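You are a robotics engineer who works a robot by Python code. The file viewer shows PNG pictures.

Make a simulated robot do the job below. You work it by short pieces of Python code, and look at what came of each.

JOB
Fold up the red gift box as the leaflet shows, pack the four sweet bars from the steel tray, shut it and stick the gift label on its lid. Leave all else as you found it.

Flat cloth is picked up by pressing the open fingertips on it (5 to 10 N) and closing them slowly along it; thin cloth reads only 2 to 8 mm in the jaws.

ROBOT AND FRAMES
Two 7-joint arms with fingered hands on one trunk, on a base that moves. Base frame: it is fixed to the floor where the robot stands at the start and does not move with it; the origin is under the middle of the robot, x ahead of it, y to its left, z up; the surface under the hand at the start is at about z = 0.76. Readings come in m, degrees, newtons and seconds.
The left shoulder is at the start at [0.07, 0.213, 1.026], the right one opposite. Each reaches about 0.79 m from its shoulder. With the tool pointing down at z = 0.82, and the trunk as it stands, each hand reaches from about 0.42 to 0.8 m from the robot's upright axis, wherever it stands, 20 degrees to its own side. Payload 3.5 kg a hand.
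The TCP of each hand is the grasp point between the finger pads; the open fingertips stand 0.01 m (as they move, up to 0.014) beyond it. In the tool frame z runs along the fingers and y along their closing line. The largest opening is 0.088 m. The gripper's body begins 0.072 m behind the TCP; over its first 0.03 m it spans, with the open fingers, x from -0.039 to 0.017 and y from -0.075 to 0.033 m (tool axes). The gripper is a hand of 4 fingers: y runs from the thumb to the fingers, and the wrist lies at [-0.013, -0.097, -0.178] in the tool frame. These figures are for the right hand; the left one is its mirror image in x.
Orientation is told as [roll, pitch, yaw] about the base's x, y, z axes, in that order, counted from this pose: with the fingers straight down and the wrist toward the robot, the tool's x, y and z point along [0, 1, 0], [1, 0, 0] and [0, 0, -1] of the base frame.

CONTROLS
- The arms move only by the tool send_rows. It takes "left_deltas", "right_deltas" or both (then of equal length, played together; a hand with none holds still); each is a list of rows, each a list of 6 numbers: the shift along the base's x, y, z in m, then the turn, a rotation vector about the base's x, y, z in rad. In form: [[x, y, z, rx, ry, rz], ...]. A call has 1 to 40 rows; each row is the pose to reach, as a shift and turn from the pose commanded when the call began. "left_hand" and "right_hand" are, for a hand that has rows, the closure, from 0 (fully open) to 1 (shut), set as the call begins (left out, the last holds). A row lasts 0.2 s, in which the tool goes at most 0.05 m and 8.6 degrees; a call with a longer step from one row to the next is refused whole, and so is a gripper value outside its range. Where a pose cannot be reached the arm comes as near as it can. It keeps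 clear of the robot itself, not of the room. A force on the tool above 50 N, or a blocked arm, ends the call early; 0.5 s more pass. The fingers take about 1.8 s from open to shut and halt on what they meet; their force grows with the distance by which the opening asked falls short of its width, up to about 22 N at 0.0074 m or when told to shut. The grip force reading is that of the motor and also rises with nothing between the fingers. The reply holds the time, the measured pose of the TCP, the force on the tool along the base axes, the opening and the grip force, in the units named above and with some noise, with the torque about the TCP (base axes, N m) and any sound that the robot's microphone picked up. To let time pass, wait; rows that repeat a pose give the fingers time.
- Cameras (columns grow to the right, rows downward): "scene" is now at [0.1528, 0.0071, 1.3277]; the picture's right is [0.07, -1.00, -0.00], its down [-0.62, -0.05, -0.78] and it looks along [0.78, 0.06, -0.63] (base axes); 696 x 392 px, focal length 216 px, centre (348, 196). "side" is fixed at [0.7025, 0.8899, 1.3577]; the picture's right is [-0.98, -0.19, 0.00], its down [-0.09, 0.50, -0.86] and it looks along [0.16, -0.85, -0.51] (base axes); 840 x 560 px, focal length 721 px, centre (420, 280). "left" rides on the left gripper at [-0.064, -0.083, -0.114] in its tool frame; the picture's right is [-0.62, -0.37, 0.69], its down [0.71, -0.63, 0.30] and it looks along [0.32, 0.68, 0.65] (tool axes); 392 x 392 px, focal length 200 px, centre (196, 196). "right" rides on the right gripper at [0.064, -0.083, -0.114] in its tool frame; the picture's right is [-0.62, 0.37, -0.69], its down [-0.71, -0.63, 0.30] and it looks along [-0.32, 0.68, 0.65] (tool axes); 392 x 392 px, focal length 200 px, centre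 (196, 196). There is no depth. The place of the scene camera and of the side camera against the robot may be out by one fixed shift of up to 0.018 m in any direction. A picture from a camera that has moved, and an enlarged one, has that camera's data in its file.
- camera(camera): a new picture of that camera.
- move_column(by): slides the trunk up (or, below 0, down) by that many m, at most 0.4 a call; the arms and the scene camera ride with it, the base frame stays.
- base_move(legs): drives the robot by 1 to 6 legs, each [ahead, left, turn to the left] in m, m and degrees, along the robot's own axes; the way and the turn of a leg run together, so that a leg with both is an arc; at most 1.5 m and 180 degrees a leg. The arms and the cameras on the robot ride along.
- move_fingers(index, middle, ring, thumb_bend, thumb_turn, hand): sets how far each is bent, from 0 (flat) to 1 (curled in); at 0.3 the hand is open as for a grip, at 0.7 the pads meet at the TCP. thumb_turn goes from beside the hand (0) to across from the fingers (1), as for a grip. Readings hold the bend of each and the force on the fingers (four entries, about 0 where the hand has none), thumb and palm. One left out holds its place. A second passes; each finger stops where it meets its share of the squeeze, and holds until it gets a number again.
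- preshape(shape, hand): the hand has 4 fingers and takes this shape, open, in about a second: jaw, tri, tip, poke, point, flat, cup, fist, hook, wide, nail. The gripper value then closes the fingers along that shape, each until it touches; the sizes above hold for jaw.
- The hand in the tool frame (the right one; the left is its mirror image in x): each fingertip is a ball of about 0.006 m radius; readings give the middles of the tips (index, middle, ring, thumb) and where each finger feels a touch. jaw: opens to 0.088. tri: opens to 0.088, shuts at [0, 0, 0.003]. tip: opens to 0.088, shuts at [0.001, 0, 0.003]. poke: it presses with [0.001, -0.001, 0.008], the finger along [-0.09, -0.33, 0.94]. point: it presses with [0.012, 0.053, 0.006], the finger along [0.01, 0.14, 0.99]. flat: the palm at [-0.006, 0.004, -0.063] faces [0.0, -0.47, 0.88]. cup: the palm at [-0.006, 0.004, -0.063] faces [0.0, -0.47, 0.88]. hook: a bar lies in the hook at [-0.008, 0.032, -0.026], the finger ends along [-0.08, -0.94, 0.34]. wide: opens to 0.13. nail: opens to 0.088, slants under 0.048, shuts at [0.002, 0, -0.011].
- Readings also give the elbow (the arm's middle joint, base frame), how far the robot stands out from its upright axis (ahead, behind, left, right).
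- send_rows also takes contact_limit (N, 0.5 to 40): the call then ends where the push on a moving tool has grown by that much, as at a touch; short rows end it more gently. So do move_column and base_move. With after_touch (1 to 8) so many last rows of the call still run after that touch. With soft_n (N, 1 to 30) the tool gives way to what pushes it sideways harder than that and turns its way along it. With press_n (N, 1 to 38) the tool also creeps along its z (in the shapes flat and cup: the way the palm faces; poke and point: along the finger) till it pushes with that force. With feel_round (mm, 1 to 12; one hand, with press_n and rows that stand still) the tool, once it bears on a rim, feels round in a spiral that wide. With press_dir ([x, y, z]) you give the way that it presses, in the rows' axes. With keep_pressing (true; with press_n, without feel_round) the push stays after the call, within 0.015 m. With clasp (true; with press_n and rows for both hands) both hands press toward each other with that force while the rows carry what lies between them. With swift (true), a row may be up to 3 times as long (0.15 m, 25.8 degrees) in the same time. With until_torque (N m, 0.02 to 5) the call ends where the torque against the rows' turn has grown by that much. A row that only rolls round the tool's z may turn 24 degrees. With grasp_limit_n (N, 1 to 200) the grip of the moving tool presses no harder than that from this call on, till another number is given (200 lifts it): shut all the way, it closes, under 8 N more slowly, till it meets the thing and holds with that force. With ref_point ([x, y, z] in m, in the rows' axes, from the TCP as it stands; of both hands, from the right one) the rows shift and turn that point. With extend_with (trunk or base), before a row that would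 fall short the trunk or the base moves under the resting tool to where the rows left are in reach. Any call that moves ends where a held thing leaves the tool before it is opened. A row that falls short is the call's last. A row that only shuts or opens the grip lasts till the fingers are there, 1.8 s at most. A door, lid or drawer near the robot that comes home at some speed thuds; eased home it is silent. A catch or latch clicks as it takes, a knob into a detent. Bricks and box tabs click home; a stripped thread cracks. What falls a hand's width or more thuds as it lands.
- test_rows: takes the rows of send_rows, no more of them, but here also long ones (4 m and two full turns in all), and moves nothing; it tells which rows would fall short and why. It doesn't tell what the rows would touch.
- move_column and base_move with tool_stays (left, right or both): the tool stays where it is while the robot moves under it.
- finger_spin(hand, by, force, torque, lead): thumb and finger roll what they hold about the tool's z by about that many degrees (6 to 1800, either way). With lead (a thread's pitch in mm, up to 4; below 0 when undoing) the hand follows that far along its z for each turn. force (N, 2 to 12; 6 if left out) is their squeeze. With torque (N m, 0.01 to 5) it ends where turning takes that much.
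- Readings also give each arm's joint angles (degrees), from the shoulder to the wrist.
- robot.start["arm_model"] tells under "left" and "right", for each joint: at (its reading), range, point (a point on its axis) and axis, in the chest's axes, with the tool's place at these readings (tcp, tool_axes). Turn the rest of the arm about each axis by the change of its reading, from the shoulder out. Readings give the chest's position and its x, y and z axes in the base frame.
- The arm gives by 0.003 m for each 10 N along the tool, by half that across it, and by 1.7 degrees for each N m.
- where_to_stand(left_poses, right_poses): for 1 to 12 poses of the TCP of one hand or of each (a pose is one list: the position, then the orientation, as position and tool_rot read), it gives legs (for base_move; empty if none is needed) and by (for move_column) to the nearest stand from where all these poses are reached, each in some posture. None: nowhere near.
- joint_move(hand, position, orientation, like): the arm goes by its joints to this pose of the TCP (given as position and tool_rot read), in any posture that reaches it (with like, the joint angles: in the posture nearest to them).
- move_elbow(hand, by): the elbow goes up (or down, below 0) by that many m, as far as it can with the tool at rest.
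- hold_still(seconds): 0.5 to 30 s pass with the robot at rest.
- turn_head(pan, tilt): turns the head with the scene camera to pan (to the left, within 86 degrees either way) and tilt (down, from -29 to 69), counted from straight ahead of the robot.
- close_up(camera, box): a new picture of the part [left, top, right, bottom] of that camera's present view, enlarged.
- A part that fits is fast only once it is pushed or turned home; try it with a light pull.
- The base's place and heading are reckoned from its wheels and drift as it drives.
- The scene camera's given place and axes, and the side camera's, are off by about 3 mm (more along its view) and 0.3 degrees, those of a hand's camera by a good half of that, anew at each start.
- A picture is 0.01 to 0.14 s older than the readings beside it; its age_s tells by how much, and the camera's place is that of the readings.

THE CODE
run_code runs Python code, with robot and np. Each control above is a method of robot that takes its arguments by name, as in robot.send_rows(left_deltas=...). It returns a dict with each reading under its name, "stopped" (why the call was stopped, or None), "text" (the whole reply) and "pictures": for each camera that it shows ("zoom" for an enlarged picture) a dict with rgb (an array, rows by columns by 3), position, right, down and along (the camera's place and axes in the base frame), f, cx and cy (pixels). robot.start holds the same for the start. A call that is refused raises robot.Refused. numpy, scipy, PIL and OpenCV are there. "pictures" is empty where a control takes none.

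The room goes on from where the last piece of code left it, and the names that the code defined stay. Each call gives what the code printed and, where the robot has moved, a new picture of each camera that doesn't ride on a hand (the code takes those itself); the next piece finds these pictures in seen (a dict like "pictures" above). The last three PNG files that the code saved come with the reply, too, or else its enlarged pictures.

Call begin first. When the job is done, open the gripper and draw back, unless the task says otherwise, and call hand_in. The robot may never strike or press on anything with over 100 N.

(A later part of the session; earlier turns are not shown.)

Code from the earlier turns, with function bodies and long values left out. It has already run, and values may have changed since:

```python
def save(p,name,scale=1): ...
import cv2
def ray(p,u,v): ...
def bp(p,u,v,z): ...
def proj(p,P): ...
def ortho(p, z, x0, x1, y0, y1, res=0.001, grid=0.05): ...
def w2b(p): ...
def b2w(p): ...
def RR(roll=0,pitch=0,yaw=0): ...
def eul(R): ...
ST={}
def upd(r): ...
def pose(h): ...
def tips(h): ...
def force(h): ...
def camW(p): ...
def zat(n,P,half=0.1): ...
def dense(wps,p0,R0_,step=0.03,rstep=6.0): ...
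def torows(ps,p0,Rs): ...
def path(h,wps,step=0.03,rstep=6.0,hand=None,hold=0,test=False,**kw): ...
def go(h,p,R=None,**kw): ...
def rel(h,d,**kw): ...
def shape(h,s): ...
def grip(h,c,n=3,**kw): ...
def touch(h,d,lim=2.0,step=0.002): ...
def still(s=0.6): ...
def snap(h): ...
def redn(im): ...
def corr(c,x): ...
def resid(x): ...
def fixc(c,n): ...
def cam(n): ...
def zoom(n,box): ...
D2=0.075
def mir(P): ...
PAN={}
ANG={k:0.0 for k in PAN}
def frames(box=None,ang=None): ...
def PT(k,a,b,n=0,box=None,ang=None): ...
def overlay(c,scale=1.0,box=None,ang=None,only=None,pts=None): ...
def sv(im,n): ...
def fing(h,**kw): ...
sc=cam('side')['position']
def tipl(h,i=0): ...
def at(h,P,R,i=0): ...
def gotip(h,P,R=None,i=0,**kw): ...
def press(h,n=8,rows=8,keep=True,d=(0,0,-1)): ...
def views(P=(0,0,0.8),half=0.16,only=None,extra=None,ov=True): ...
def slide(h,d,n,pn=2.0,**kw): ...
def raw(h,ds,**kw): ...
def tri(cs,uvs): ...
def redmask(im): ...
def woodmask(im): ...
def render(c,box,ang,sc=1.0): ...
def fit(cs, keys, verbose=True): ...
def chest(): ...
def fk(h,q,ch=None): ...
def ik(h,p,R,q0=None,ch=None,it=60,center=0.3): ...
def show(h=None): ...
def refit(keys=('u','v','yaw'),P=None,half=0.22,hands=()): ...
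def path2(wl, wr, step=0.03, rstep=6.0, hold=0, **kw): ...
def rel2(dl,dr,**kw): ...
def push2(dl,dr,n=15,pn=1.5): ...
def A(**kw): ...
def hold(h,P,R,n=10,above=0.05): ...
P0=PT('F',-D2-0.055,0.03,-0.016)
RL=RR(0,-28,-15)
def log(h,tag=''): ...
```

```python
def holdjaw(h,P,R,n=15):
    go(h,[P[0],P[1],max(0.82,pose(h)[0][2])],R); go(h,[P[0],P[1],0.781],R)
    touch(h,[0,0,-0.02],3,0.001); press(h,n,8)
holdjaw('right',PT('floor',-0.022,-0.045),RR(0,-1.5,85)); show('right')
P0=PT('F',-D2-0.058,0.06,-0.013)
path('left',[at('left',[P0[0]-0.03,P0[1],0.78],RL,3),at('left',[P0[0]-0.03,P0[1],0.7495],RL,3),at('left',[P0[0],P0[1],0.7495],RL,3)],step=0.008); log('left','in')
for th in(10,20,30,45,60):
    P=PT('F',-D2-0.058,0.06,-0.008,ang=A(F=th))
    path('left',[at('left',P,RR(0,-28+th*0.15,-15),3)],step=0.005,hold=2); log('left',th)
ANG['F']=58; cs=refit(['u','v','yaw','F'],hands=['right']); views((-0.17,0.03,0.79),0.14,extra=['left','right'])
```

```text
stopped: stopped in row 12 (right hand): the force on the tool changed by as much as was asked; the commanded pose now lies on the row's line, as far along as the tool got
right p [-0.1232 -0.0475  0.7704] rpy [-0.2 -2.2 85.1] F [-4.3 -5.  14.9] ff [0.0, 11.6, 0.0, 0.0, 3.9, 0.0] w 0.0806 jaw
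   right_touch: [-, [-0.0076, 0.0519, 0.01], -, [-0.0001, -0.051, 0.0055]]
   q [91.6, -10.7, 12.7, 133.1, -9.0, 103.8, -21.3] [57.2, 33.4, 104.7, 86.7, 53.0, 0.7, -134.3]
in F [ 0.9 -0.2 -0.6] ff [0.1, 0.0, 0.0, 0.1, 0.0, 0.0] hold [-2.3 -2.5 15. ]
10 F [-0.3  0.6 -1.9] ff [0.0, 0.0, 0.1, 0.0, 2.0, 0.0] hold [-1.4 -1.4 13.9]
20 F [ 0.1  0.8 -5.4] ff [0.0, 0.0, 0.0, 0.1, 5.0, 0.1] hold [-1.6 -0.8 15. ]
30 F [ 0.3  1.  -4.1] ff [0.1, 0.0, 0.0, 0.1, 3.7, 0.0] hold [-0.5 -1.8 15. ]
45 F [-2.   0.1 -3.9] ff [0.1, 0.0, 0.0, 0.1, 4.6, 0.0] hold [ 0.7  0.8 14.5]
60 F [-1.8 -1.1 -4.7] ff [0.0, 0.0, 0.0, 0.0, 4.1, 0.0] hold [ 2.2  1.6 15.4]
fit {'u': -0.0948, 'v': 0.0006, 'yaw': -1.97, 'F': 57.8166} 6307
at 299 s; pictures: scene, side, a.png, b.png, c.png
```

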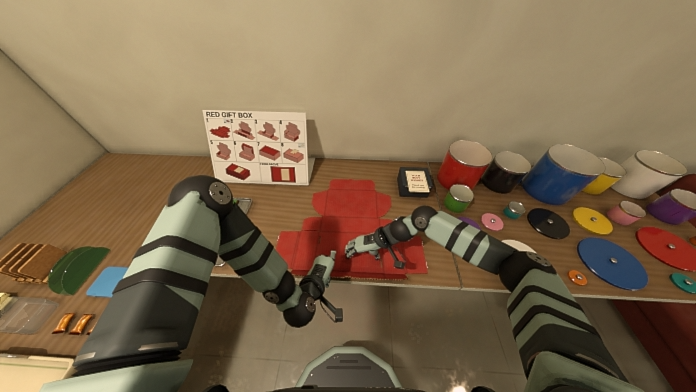

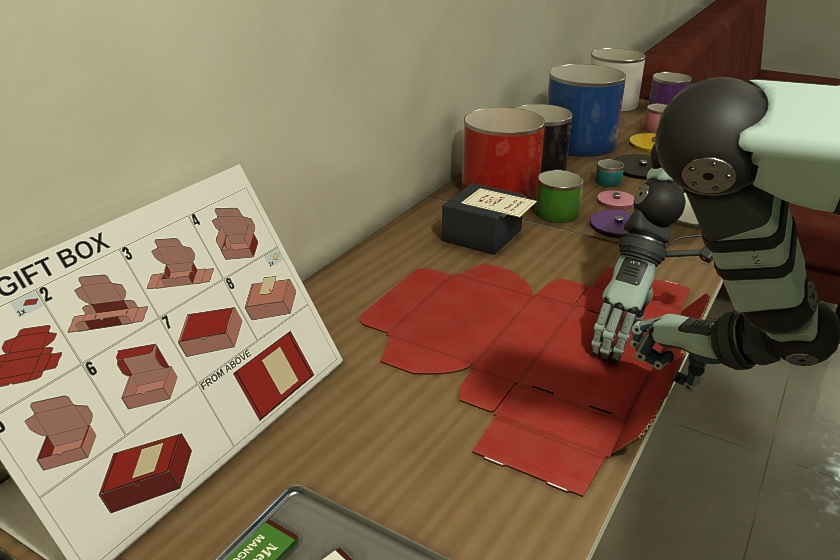

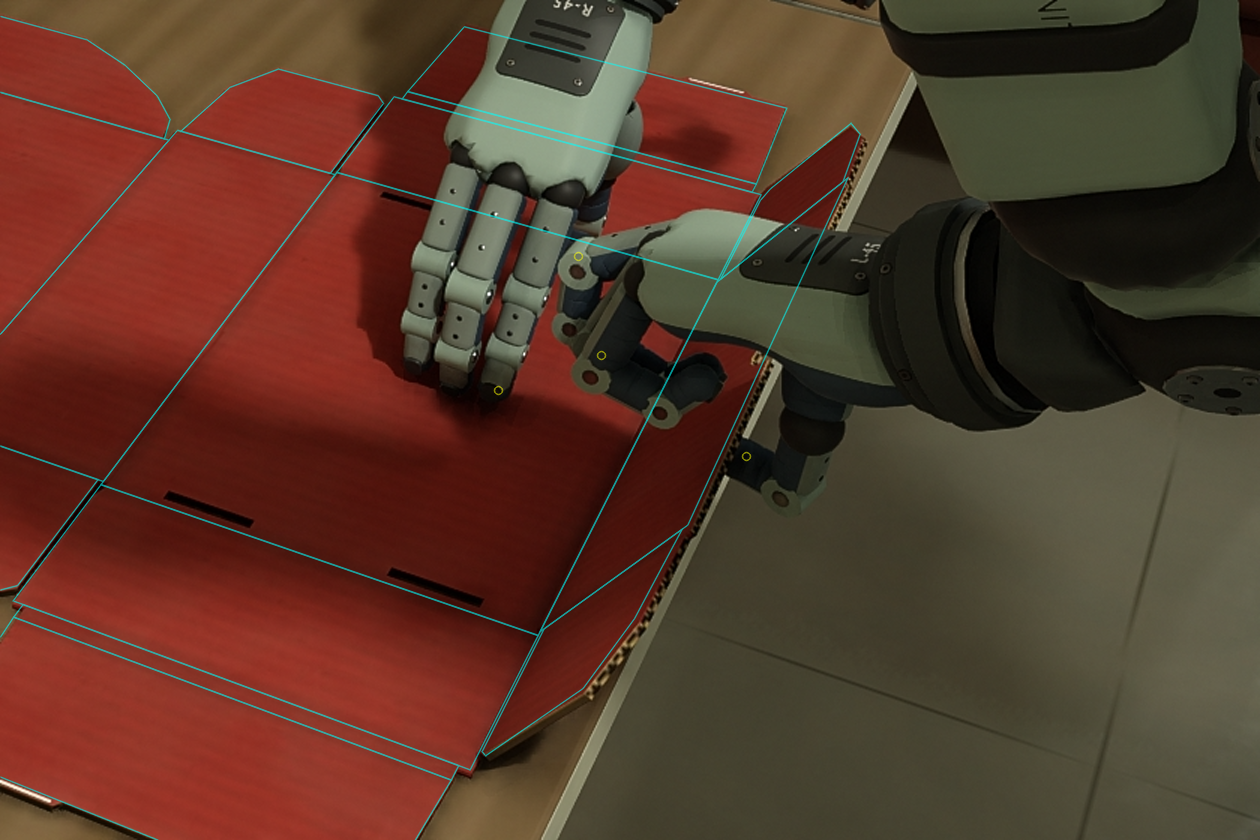

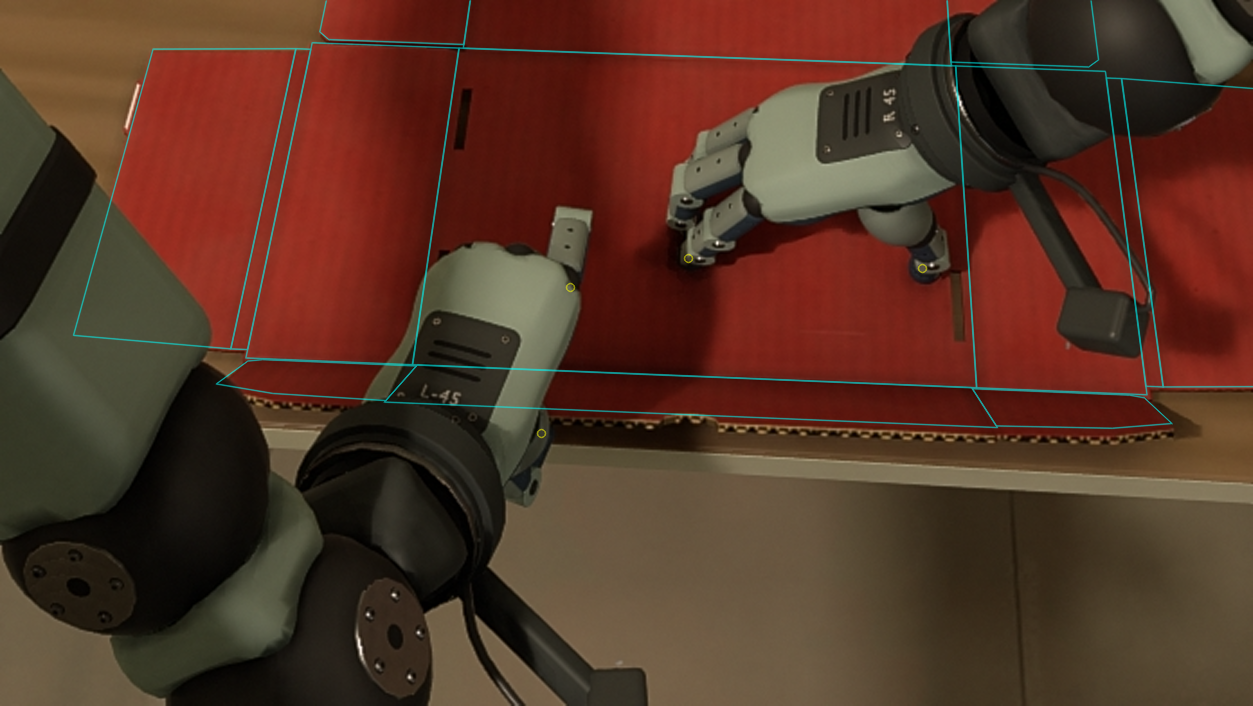

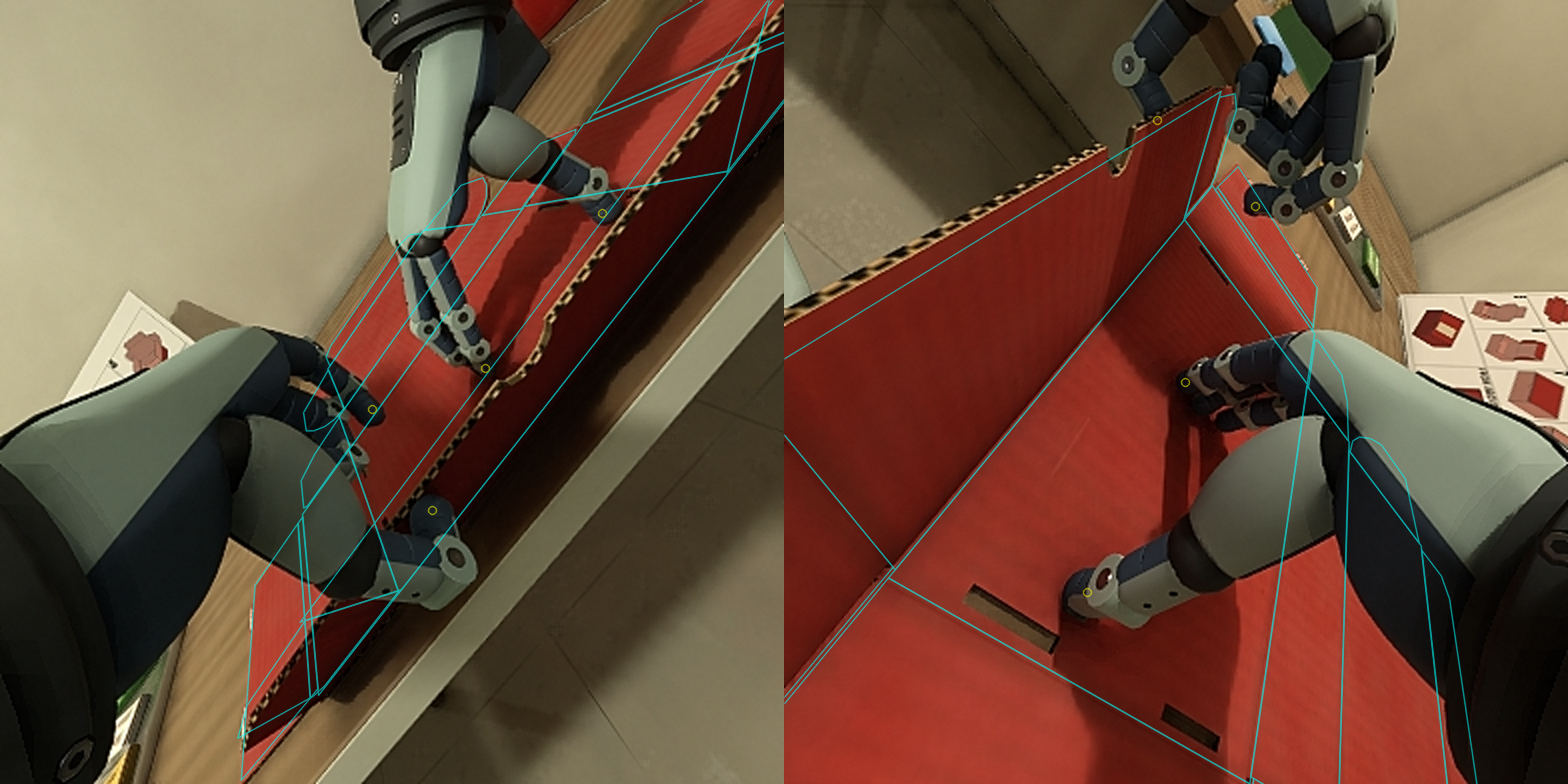

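```python
for th in(75,90,103,115):
    P=PT('F',-D2-0.057,0.06,-0.008,ang=A(F=th))
    path('left',[at('left',P,RR(0,-28+th*0.15,-15),3)],step=0.005,hold=2); log('left',th)
ANG['F']=110; cs=refit(['u','v','yaw','F'],hands=['right']); sv(overlay(cs[0],1.3),'c.png')
for th in(105,95,85,70,55):
    P=PT('F',-D2-0.057,0.06,-0.008,ang=A(F=th))
    path('left',[at('left',P,RR(0,-28+th*0.15,-15),3)],step=0.005,hold=2); log('left',th)
ANG['F']=80; cs=refit(['u','v','yaw','F'],hands=['right']); views((-0.15,0.03,0.79),0.14)
```

```text
75 F [-3.1 -1.3 -0.7] ff [0.1, 0.0, 0.0, 0.1, 3.7, 0.0] hold [ 3.1  1.5 14.8]
90 F [-3.7  1.5  0.1] ff [0.0, 0.0, 0.0, 0.0, 3.6, 0.0] hold [ 2.3  0.4 15.5]
103 F [-4.5 -0.7  0.2] ff [0.0, 0.0, 0.0, 0.1, 3.9, 0.1] hold [ 3.1  1.3 15.6]
115 F [-4.  -0.3  3.7] ff [0.1, 0.0, 0.1, 0.0, 4.0, 0.1] hold [ 2.9  0.8 15.4]
fit {'u': -0.0903, 'v': 0.0017, 'yaw': -5.4038, 'F': 116.0373} 8763
105 F [-1.7  0.7 -0.6] ff [0.0, 0.0, 0.0, 0.0, 2.6, 0.1] hold [ 2.7 -1.5 15. ]
95 F [-1.3  1.4 -0.4] ff [0.0, 0.1, 0.0, 0.1, 1.0, 0.0] hold [ 1.8 -0.2 15.4]
85 F [-0.4  0.2  0.2] ff [0.0, 0.0, 0.0, 0.1, 0.6, 0.0] hold [ 1.8  0.6 16.4]
70 F [ 0.5 -0.4  1. ] ff [0.0, 0.1, 0.2, 0.0, 0.1, 0.0] hold [ 2.5  0.3 15.4]
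55 F [0.5 1.1 0.8] ff [0.0, 0.3, 0.5, 0.0, 0.0, 0.0] hold [ 2.2 -0.8 15.3]
fit {'u': -0.0886, 'v': 0.0003, 'yaw': -5.2229, 'F': 69.0447} 6518
at 326 s; pictures: scene, side, c.png, a.png, b.png
```

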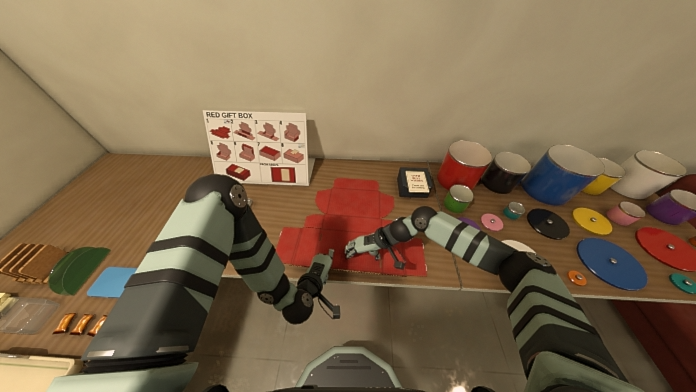

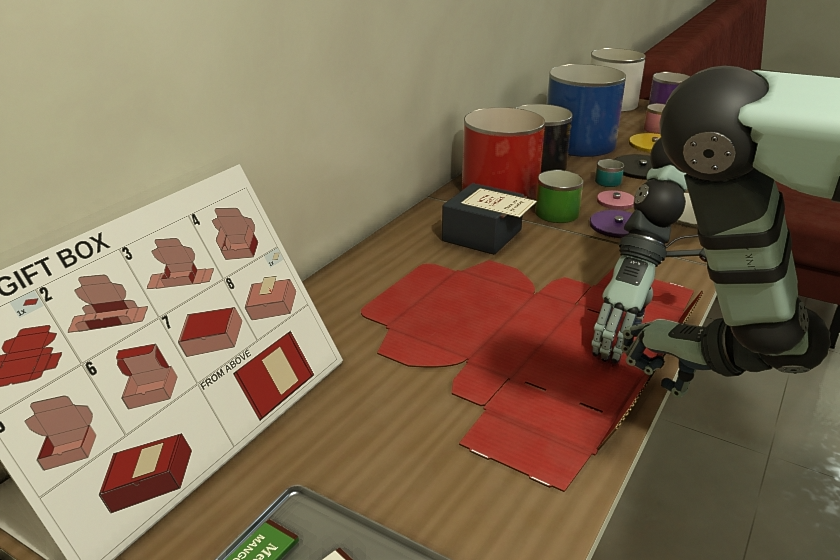

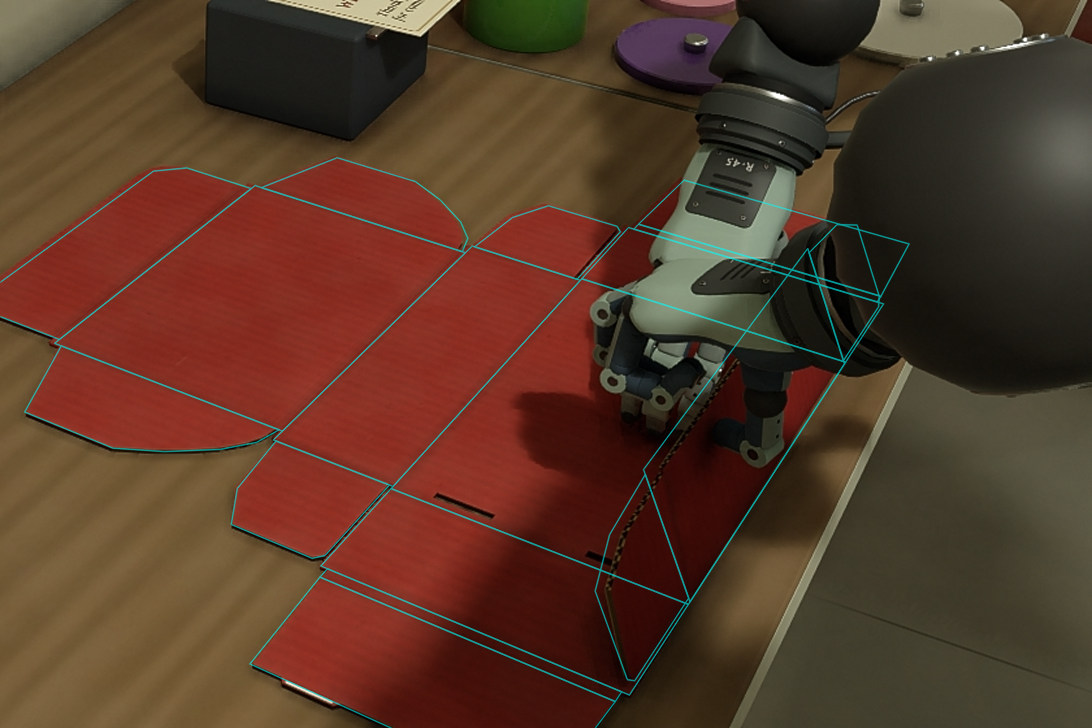

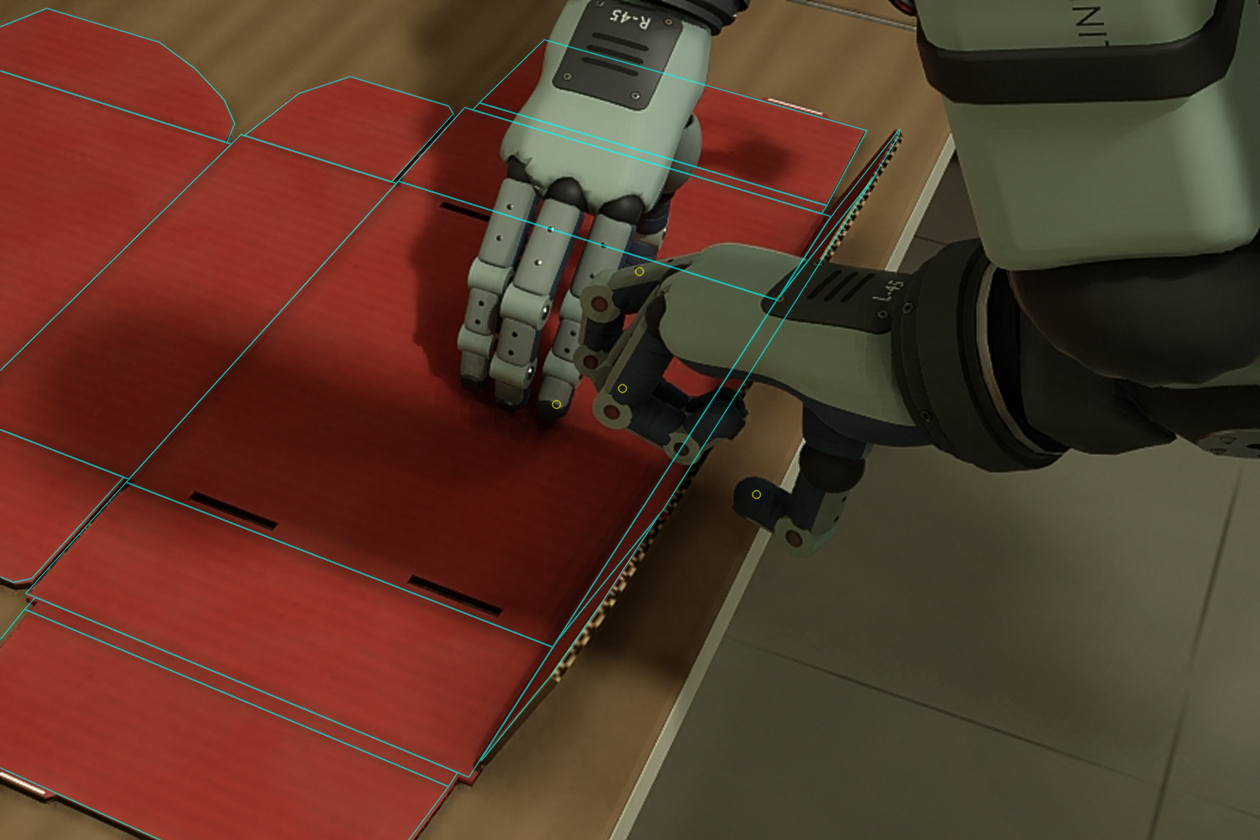

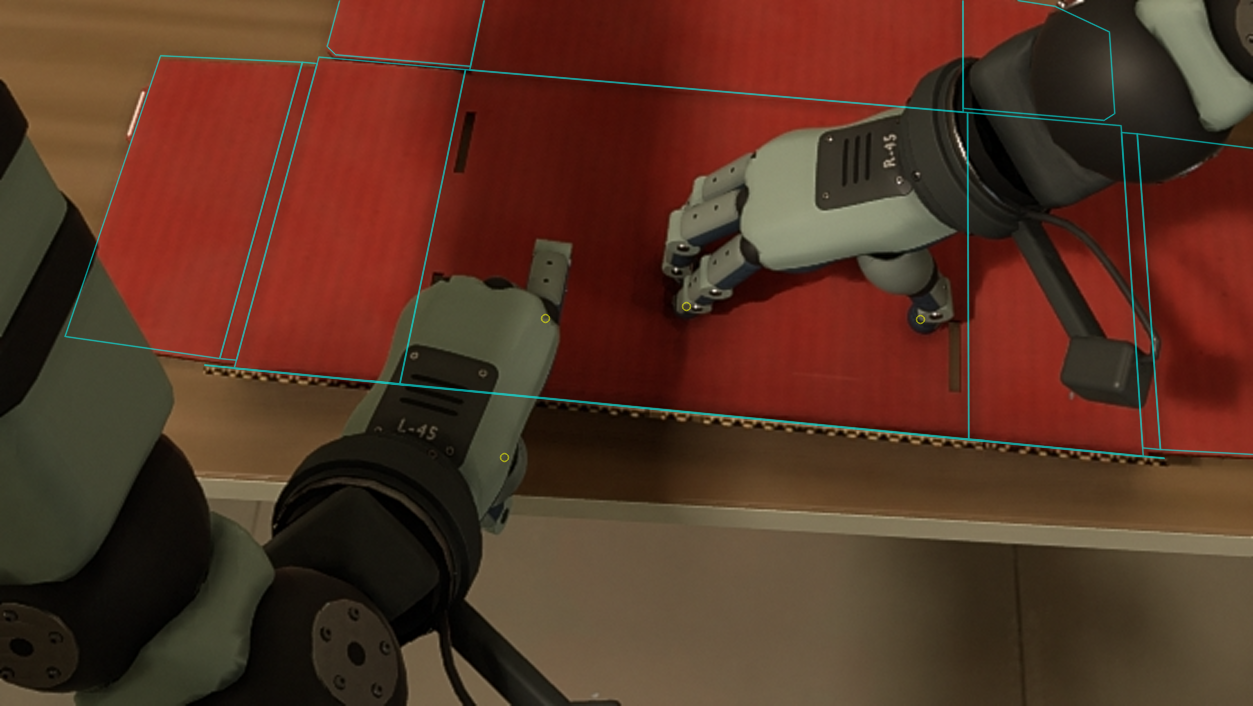

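```python
rel('left',[0.008,0,0.0],step=0.005); rel('left',[0,0.0,0.05],step=0.01); go('left',[-0.2,0.16,0.88],RR(0,-10,-20)); shape('left','point'); still(1.0)
def chain(base,tip,L,k,bend_dir):
    # planar 3-link chain, distal flex = k*middle flex
    v=tip-base; d=np.linalg.norm(v); e1=v/d; e2=bend_dir-e1*(bend_dir@e1); e2/=np.linalg.norm(e2)
    ph=np.linspace(0,2.0,101); ends=L[0]+L[1]*np.exp(-1j*ph)+L[2]*np.exp(-1j*ph*(1+k)); i=np.argmin(abs(abs(ends)-d))
    rot=d/ends[i]; p1=L[0]*rot; p2=(L[0]+L[1]*np.exp(-1j*ph[i]))*rot
    return [base,base+e1*p1.real+e2*p1.imag,base+e1*p2.real+e2*p2.imag,tip]
def handmodel(h,ft=None):
    ft=np.array(ft if ft is not None else ST[h+'_fingertips'],float); s=1 if h=='right' else -1; ft=ft*[s,1,1]; S=[]
    def cap(a,b,r0,r1,n,tag):
        for t in np.linspace(0,1,n): S.append((np.array(a)*(1-t)+np.array(b)*t,r0*(1-t)+r1*t,tag))
    for i,m in enumerate([(0.010,0.021,-0.070),(-0.009,0.022,-0.069),(-0.026,0.017,-0.070)]):
        m=np.array(m); v=ft[i]-m; c=chain(m,ft[i],(0.041,0.023,0.014),0.75,np.array([0,v[2],-v[1]]))
        nm='imr'[i]; cap(c[0],c[1],.009,.0075,5,nm+'1'); cap(c[1],c[2],.0075,.007,4,nm+'2'); cap(c[2],c[3],.007,.0063,3,nm+'3')
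    m=np.array([0.004,-0.04,-0.086]); v=ft[3]-m; c=chain(m,ft[3],(0.043,0.029,0.02),1.2,np.array([0.3*(ft[3][0]>0.012),-v[2],v[1]]))
    cap(c[0],c[1],.015,.011,5,'t1'); cap(c[1],c[2],.009,.008,4,'t2'); cap(c[2],c[3],.008,.0068,3,'t3')
    for x in(0.006,-0.01,-0.026): cap((x,0.012,-0.076),(x*0.7-0.003,-0.045,-0.108),.012,.017,6,'palm')
    cap((-0.012,-0.06,-0.128),(-0.013,-0.097,-0.178),.037,.04,4,'wrist')
    cap((0.02,-0.07,-0.125),(0.066,-0.088,-0.122),.008,.008,4,'cam'); S.append((np.array([0.068,-0.092,-0.122]),0.017,'cam'))
    return np.array([p*[s,1,1] for p,r,t in S]),np.array([r for p,r,t in S]),[t for p,r,t in S]
def spheres(h,p=None,R=None,ft=None):
    if p is None: p,R=pose(h)
    C,r,t=handmodel(h,ft); return p+C@R.T,r,t
def polydist(Q,poly):
    poly=np.array(poly); a=poly; b=np.roll(poly,-1,0); e=b-a
    w=Q[:,None,:2]-a[None]; t=np.clip((w*e).sum(-1)/(e*e).sum(-1),0,1); d=np.linalg.norm(w-t[...,None]*e,axis=-1).min(1)
    cr=e[None,:,0]*w[...,1]-e[None,:,1]*w[...,0]; ins=(cr>=0).all(1)|(cr<=0).all(1)
    return np.hypot(np.where(ins,0,d),Q[:,2]+0.001)-0.001
def clear(h,p=None,R=None,ft=None,box=None,ang=None,thr=0.01,skip=()):
    C,r,t=spheres(h,p,R,ft); T=frames(box,ang); out={}
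    keep=np.array([x not in skip for x in t]); C=C[keep]; r=r[keep]; t=[x for x in t if x not in skip]
    for k,(par,hp,od,poly) in PAN.items():
        Rk,tk=T[k]; d=polydist((C-tk)@Rk,poly)-r; i=d.argmin()
        if d[i]<thr: out[k]=(t[i],round(float(d[i])*1000))
    d=np.where(C[:,0]+r>-0.201+0.045*C[:,1],C[:,2]-r-0.7595,1); i=d.argmin()
    if d[i]<thr: out['table']=(t[i],round(float(d[i])*1000))
    return out
def hh(pl,pr,fl=None,fr=None):
    A_,ra,ta=spheres('left',*pl,fl); B_,rb,tb=spheres('right',*pr,fr)
    d=np.linalg.norm(A_[:,None]-B_[None],axis=-1)-ra[:,None]-rb[None]; i,j=np.unravel_index(d.argmin(),d.shape); return ta[i],tb[j],round(d[i,j]*1000)
def drawhands(c,im,scale):
    for h in('left','right'):
        C,r,t=spheres(h)
        for P,rr in zip(C,r):
            d=(P-c['position'])@c['along']
            if d>0.03:
                uv=proj(c,P)*scale; cv2.circle(im,(int(uv[0]),int(uv[1])),int(rr*c['f']*scale/d),(255,255,0),1,cv2.LINE_AA)
    return im
FT={'point':[[0.0116,0.0541,-0.0009],[-0.0079,-0.006,-0.0491],[-0.0213,-0.0083,-0.0518],[0.0151,0.026,-0.0227]],
    'jaw':[[0.005,0.049,0.002],[-0.009,0.05,0.003],[-0.023,0.05,0],[0,-0.05,0.001]],
    'shut':[[0.005,0.007,0.003],[-0.009,0.007,0.003],[-0.023,0.007,0],[0,-0.008,0.003]],
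    'nail':[[0.001,0.026,-0.0108],[-0.0079,-0.0026,-0.0392],[-0.0208,-0.006,-0.0458],[0.0006,-0.0265,-0.0112]]}
def ftp(h,s): return np.array(FT[s])*[1 if h=='right' else -1,1,1]
cs=refit(['u','v','yaw','F'],hands=['right','left'])
c=zat('side',[-0.15,0.05,0.87],0.17); sv(drawhands(c,overlay(c,1.6),1.6),'a.png')
c=zat('scene',[-0.15,0.0,0.85],0.17); sv(drawhands(c,overlay(c,2),2),'b.png')
```

```text
fit {'u': -0.0888, 'v': 0.0009, 'yaw': -5.1029, 'F': 71.1057} 9508
at 342 s; pictures: scene, side, a.png, b.png
```

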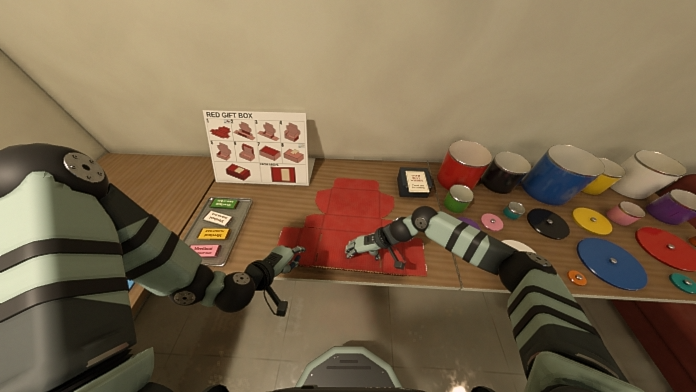

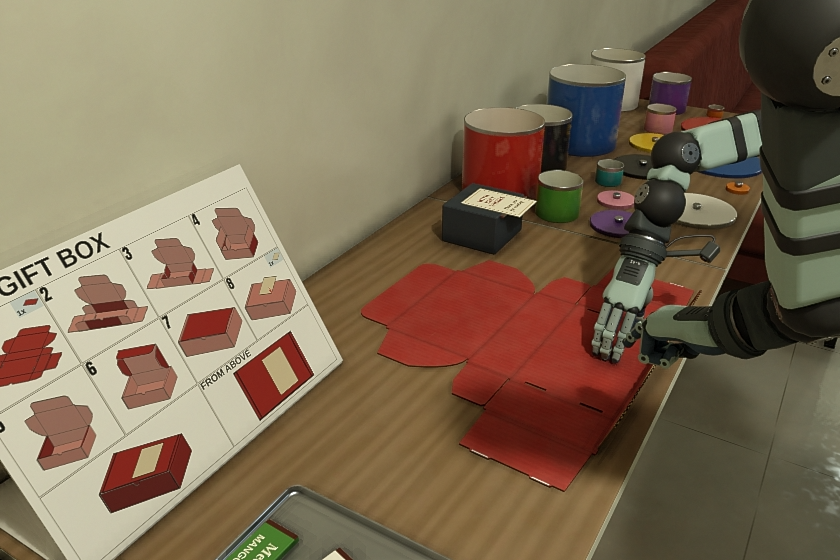

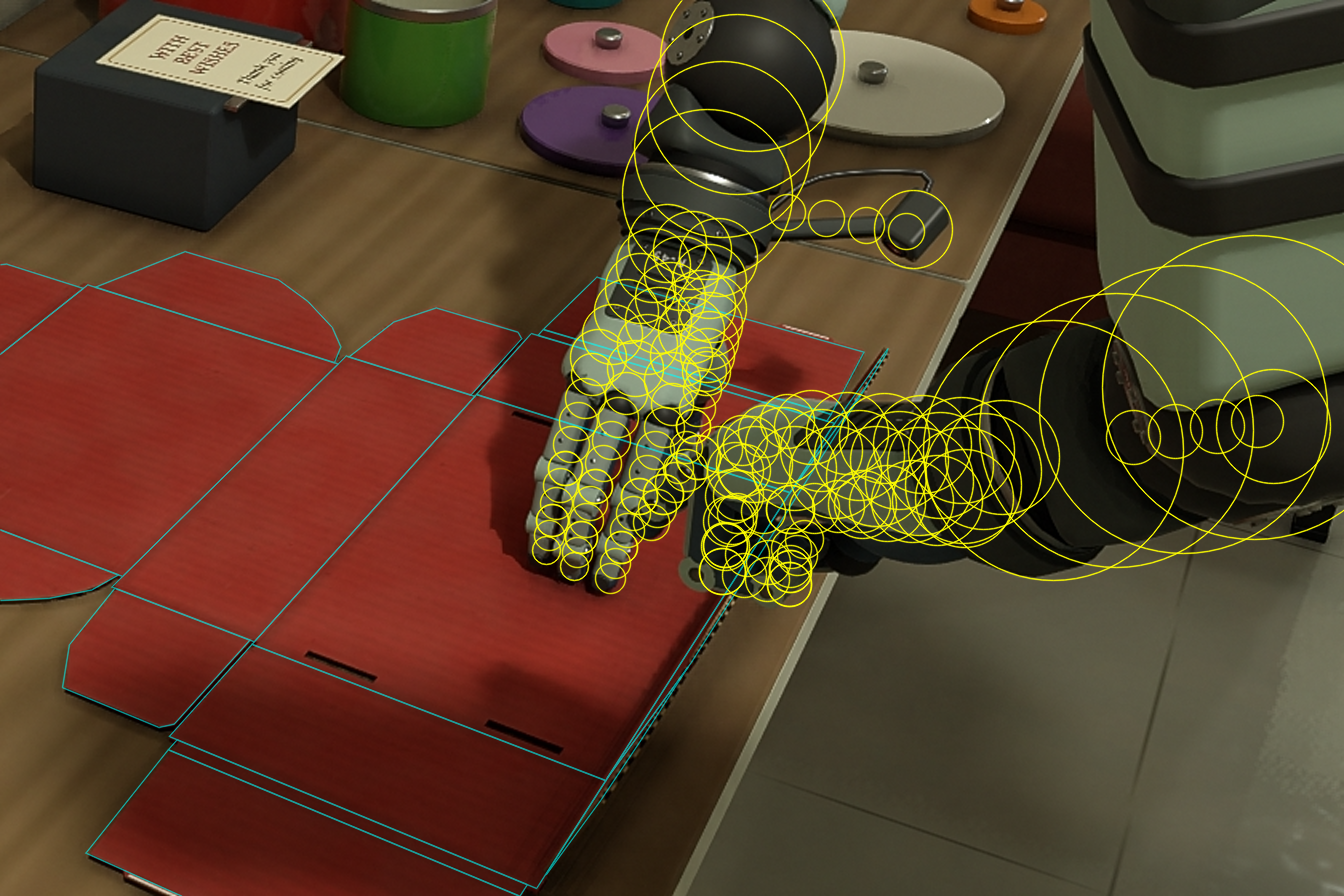

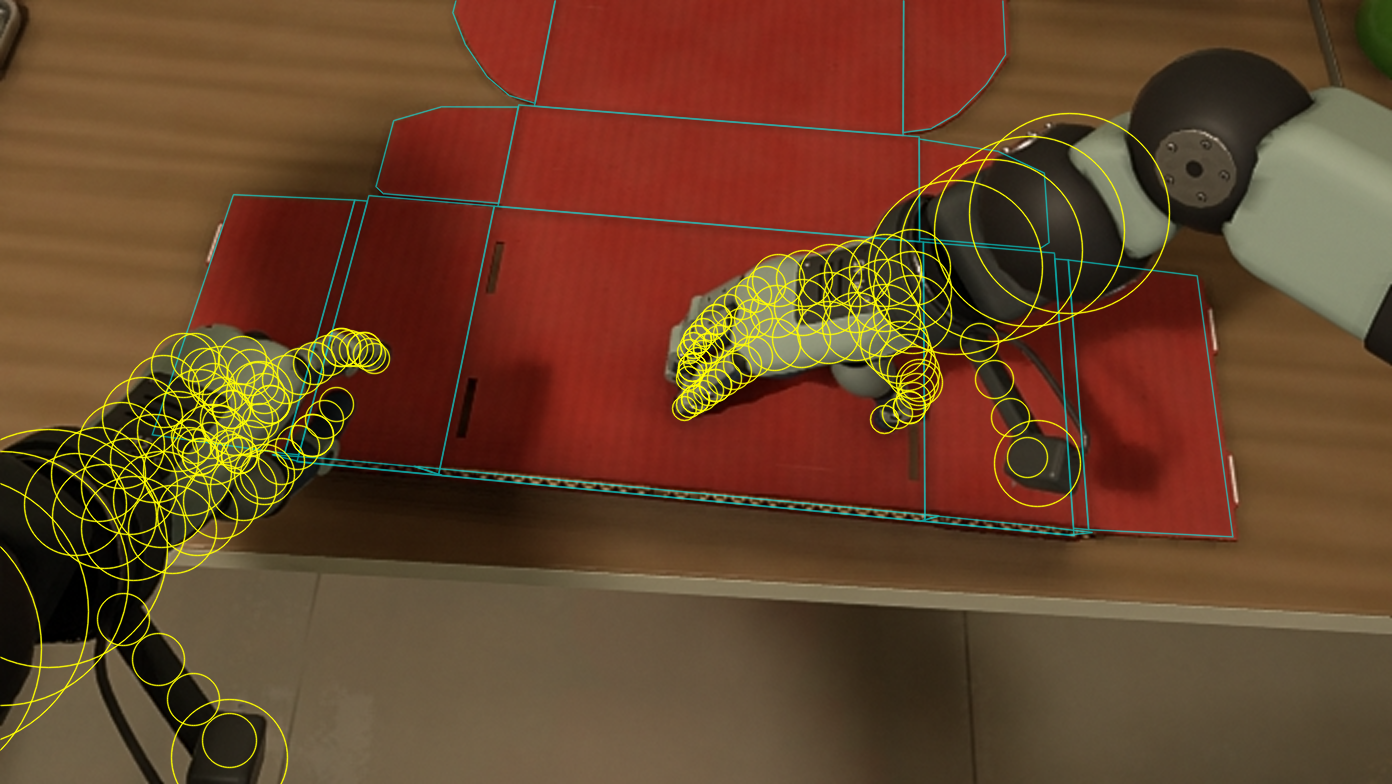

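```python
def toolortho(c,h,x=0.0,res=0.00035):
    p,R=pose(h); ys=np.arange(0.1,-0.1,-res); zs=np.arange(-0.15,0.02,res); Z,Y=np.meshgrid(zs,ys,indexing='ij')
    P=np.stack([np.full_like(Y,x),Y,Z],-1)@R.T+p; uv=proj(c,P).astype(np.float32); im=cv2.remap(c['rgb'],uv[...,0],uv[...,1],cv2.INTER_CUBIC); ov=im.copy()
    for y in np.arange(-0.1,0.1,0.02):
        k=int((0.1-y)/res); cv2.line(ov,(k,0),(k,999),(0,255,255),1); cv2.putText(ov,'%d'%round(y*1000),(k+2,12),0,0.4,(255,255,255),1)
    for z in np.arange(-0.14,0.02,0.02):
        k=int((z+0.15)/res); cv2.line(ov,(0,k),(999,k),(0,255,255),1); cv2.putText(ov,'%d'%round(z*1000),(2,k-2),0,0.4,(255,255,255),1)
    return cv2.addWeighted(ov,0.5,im,0.5,0)
p=np.array([-0.12,0.24,0.97]); d=p-sc; d/=np.linalg.norm(d)
x=-d; zz=np.array([0,0,-1.0]); zz-=x*(zz@x); zz/=np.linalg.norm(zz); Rp=np.stack([x,np.cross(zz,x),zz],1)
go('left',p,Rp); ims=[]
for sh,cl in[('point',None),('jaw',None),('jaw',1.0),('flat',None),('hook',None),('tip',0.95)]:
    shape('left',sh); still(1.0)
    if cl: grip('left',cl,12)
    print(sh,cl,ST['left_fingertips'],ST['left_bend']); ims.append(toolortho(zat('side',p+Rp@[0,0,-0.065],0.095),'left',0.01))
sv(np.vstack([np.hstack(ims[:3]),np.hstack(ims[3:])]),'a.png')
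shape('left','point'); go('left',[-0.2,0.16,0.88],RR(0,-10,-20)); show()
```

```text
point None [[-0.0122, 0.0519, -0.0004], [0.0082, -0.0055, -0.0484], [0.0215, -0.0075, -0.0532], [-0.0144, 0.0259, -0.0235]] [0.28, 1.0, 1.0, 0.98, 0.87]
jaw None [[-0.0046, 0.0487, 0.0021], [0.0091, 0.0497, 0.0037], [0.0234, 0.0502, -0.0001], [0.0001, -0.0502, 0.001]] [0.3, 0.3, 0.3, 0.34, 0.98]
jaw 1.0 [[-0.0039, 0.0003, 0.0024], [0.0094, 0.0018, 0.0032], [0.0235, 0.0032, -0.0001], [0.0019, 0.0028, 0.0005]] [0.71, 0.71, 0.71, 0.72, 1.0]
flat None [[-0.0102, 0.0812, -0.0214], [0.009, 0.0889, -0.0155], [0.0271, 0.0822, -0.0195], [-0.0331, 0.0478, -0.0393]] [0.0, 0.0, 0.0, 0.7, 0.0]
hook None [[-0.0063, 0.0281, -0.014], [0.0083, 0.0312, -0.0077], [0.0243, 0.0255, -0.0131], [-0.0407, 0.0408, -0.035]] [0.59, 0.53, 0.58, 0.75, 0.14]
tip 0.95 [[-0.0004, 0.0083, 0.0049], [0.0071, -0.0034, -0.0388], [0.0202, -0.0059, -0.0453], [-0.0006, -0.0087, 0.0034]] [0.67, 0.93, 0.95, 0.69, 1.0]
left p [-0.1986  0.1603  0.88  ] rpy [ -0.1 -10.  -20. ] F [-0.6  0.6 -0.7] ff [0.0, 0.0, 0.0, 0.0, 0.0, 0.1] w 0.0 point
right p [-0.1213 -0.0449  0.771 ] rpy [-0.3 -1.7 84.6] F [ 1.5 -1.2 14.9] ff [0.0, 6.6, 0.1, 0.0, 8.8, 0.1] w 0.0758 jaw
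   right_touch: [-, [-0.0067, 0.053, 0.0094], -, [0.0041, -0.0523, 0.0062]]
   q [120.8, 22.3, -3.7, 144.3, -42.0, 54.8, -72.7] [57.4, 33.0, 104.2, 86.4, 52.6, 1.3, -133.9]
at 378 s; pictures: scene, side, a.png
```

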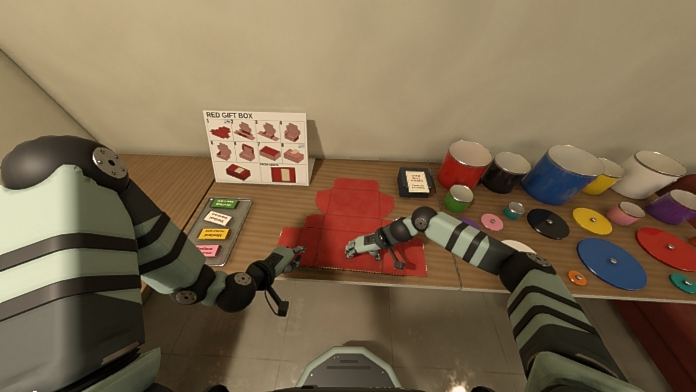

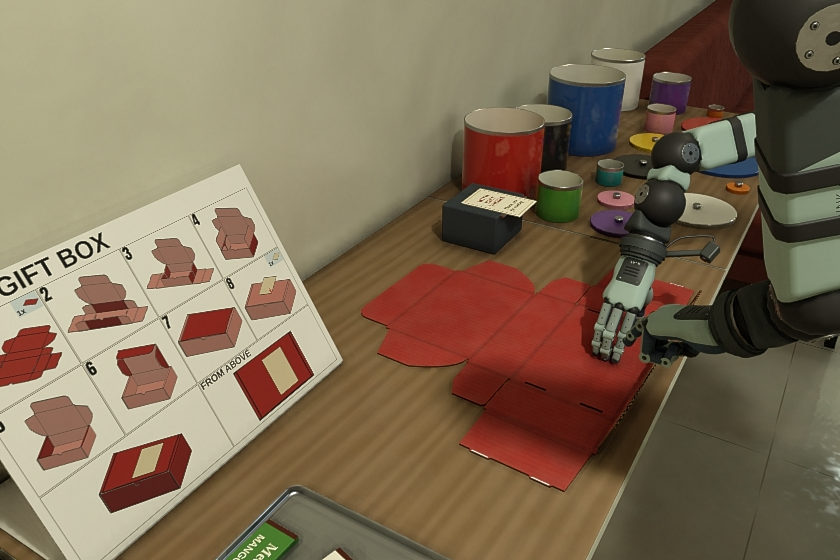

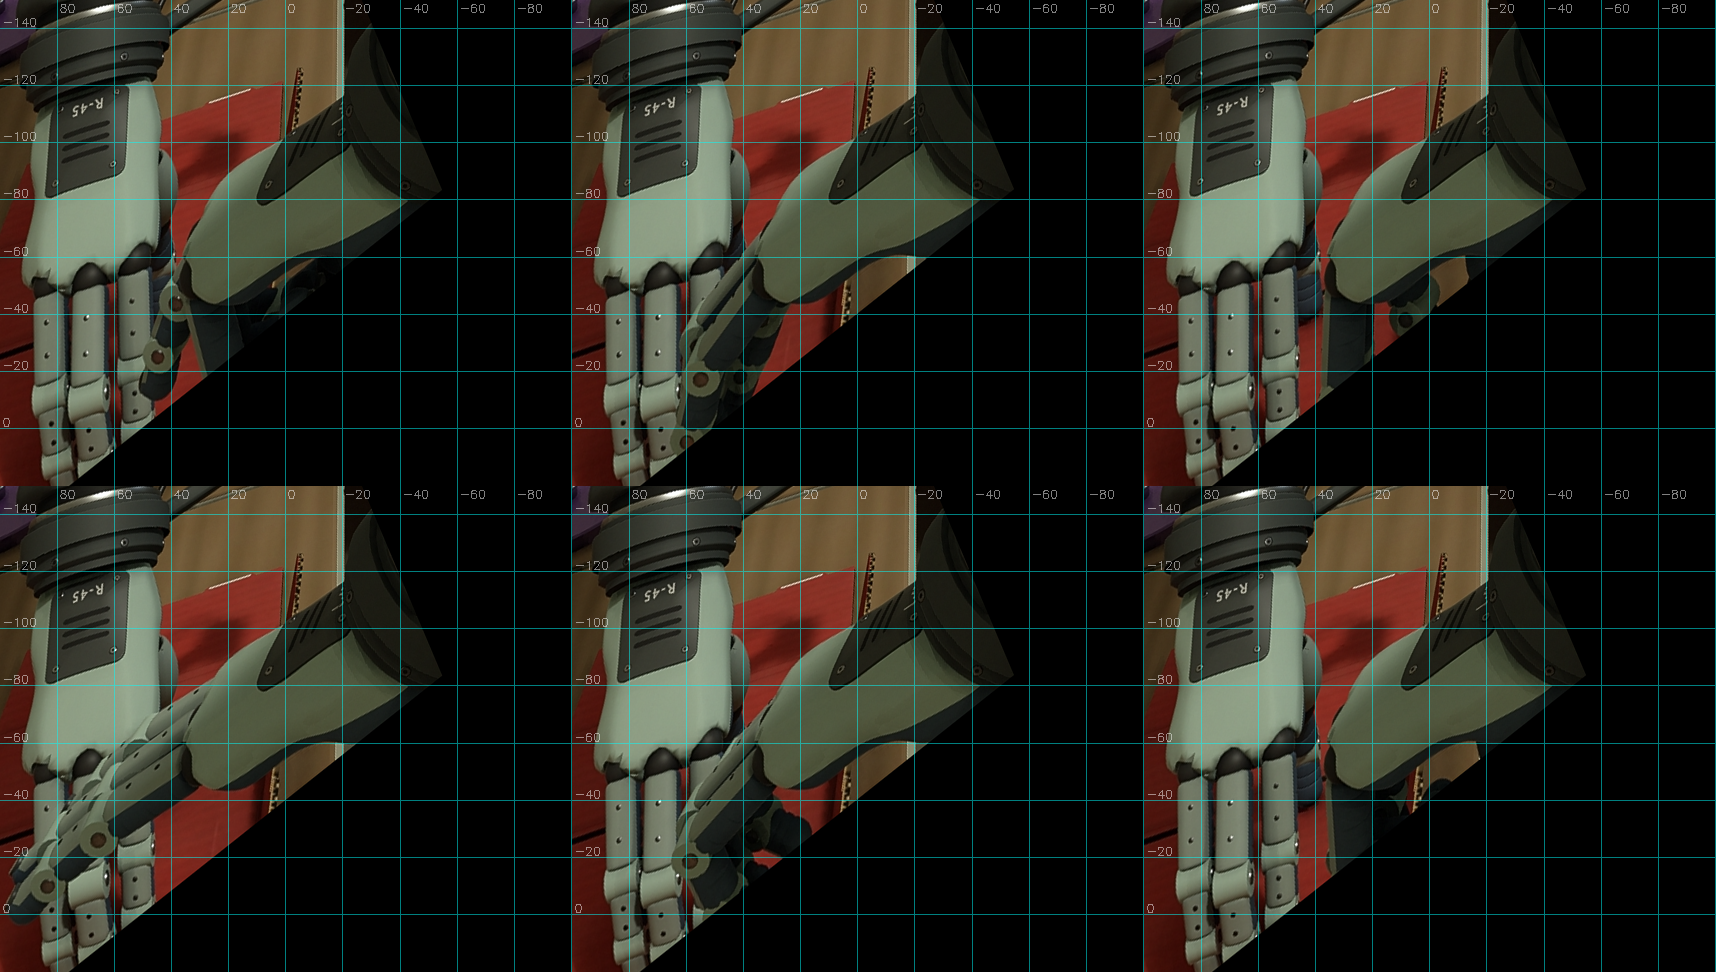

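```python
_upd=upd
def upd(r):
    _upd(r)
    for l in r.get('text','').split('\n'):
        if 'out of reach' in l or 'short' in l: print('WARN',l[:260])
        if any(w in l for w in('sound','click','thud','crack','heard')): print('SOUND',l[:200])
    return r
p=np.array([-0.03,0.2,0.98]); d=p-cam('side')['position']; d/=np.linalg.norm(d)
x=-d; zz=np.array([0,0,-1.0]); zz-=x*(zz@x); zz/=np.linalg.norm(zz); Rp=np.stack([x,np.cross(zz,x),zz],1); print(eul(Rp))
go('left',[-0.05,0.2,0.95],RR(0,0,0)); go('left',p,Rp); show('left'); ims=[]
for sh,cl in[('point',None),('jaw',None),('jaw',0.9),('flat',None),('hook',None),('tip',0.95)]:
    shape('left',sh); still(1.0)
    if cl: grip('left',cl,12)
    ims.append(toolortho(zat('side',p+Rp@[0,0,-0.065],0.105),'left',0.01))
sv(np.vstack([np.hstack(ims[:3]),np.hstack(ims[3:])]),'a.png')
shape('left','point'); go('left',[-0.1,0.2,0.9],RR(0,0,-10)); show()
```

```text
[29.3145  0.     20.2281]
left p [-0.0312  0.1976  0.9786] rpy [29.2  0.2 20.1] F [-0.4 -0.2 -0.3] ff [0.0, 0.1, 0.0, 0.0, 0.1, 0.0] w 0.0 point
   right_touch: [-, [-0.0083, 0.0523, 0.009], -, [0.0042, -0.0523, 0.0055]]
   q [127.8, -6.9, 29.2, 92.5, 63.1, -7.8, 4.3] [57.3, 32.8, 103.9, 86.0, 52.4, 1.2, -134.3]
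left p [-0.1009  0.2016  0.8991] rpy [ 0.4  0.2 -9.8] F [-0.1  0.1 -0.7] ff [0.0, 0.0, 0.0, 0.1, 0.1, 0.1] w 0.0804 point
right p [-0.1208 -0.0461  0.7707] rpy [-0.2 -1.7 84.7] F [ 1.2  0.7 14.5] ff [0.0, 5.7, 0.1, 0.1, 8.8, 0.0] w 0.0759 jaw
   right_touch: [-, [-0.0079, 0.052, 0.0085], -, [0.0036, -0.0529, 0.0063]]
   q [129.5, 32.5, 22.0, 124.1, 21.0, 26.6, -28.8] [57.3, 32.9, 103.9, 86.0, 52.4, 1.0, -134.3]
at 419 s; pictures: scene, side, a.png
```

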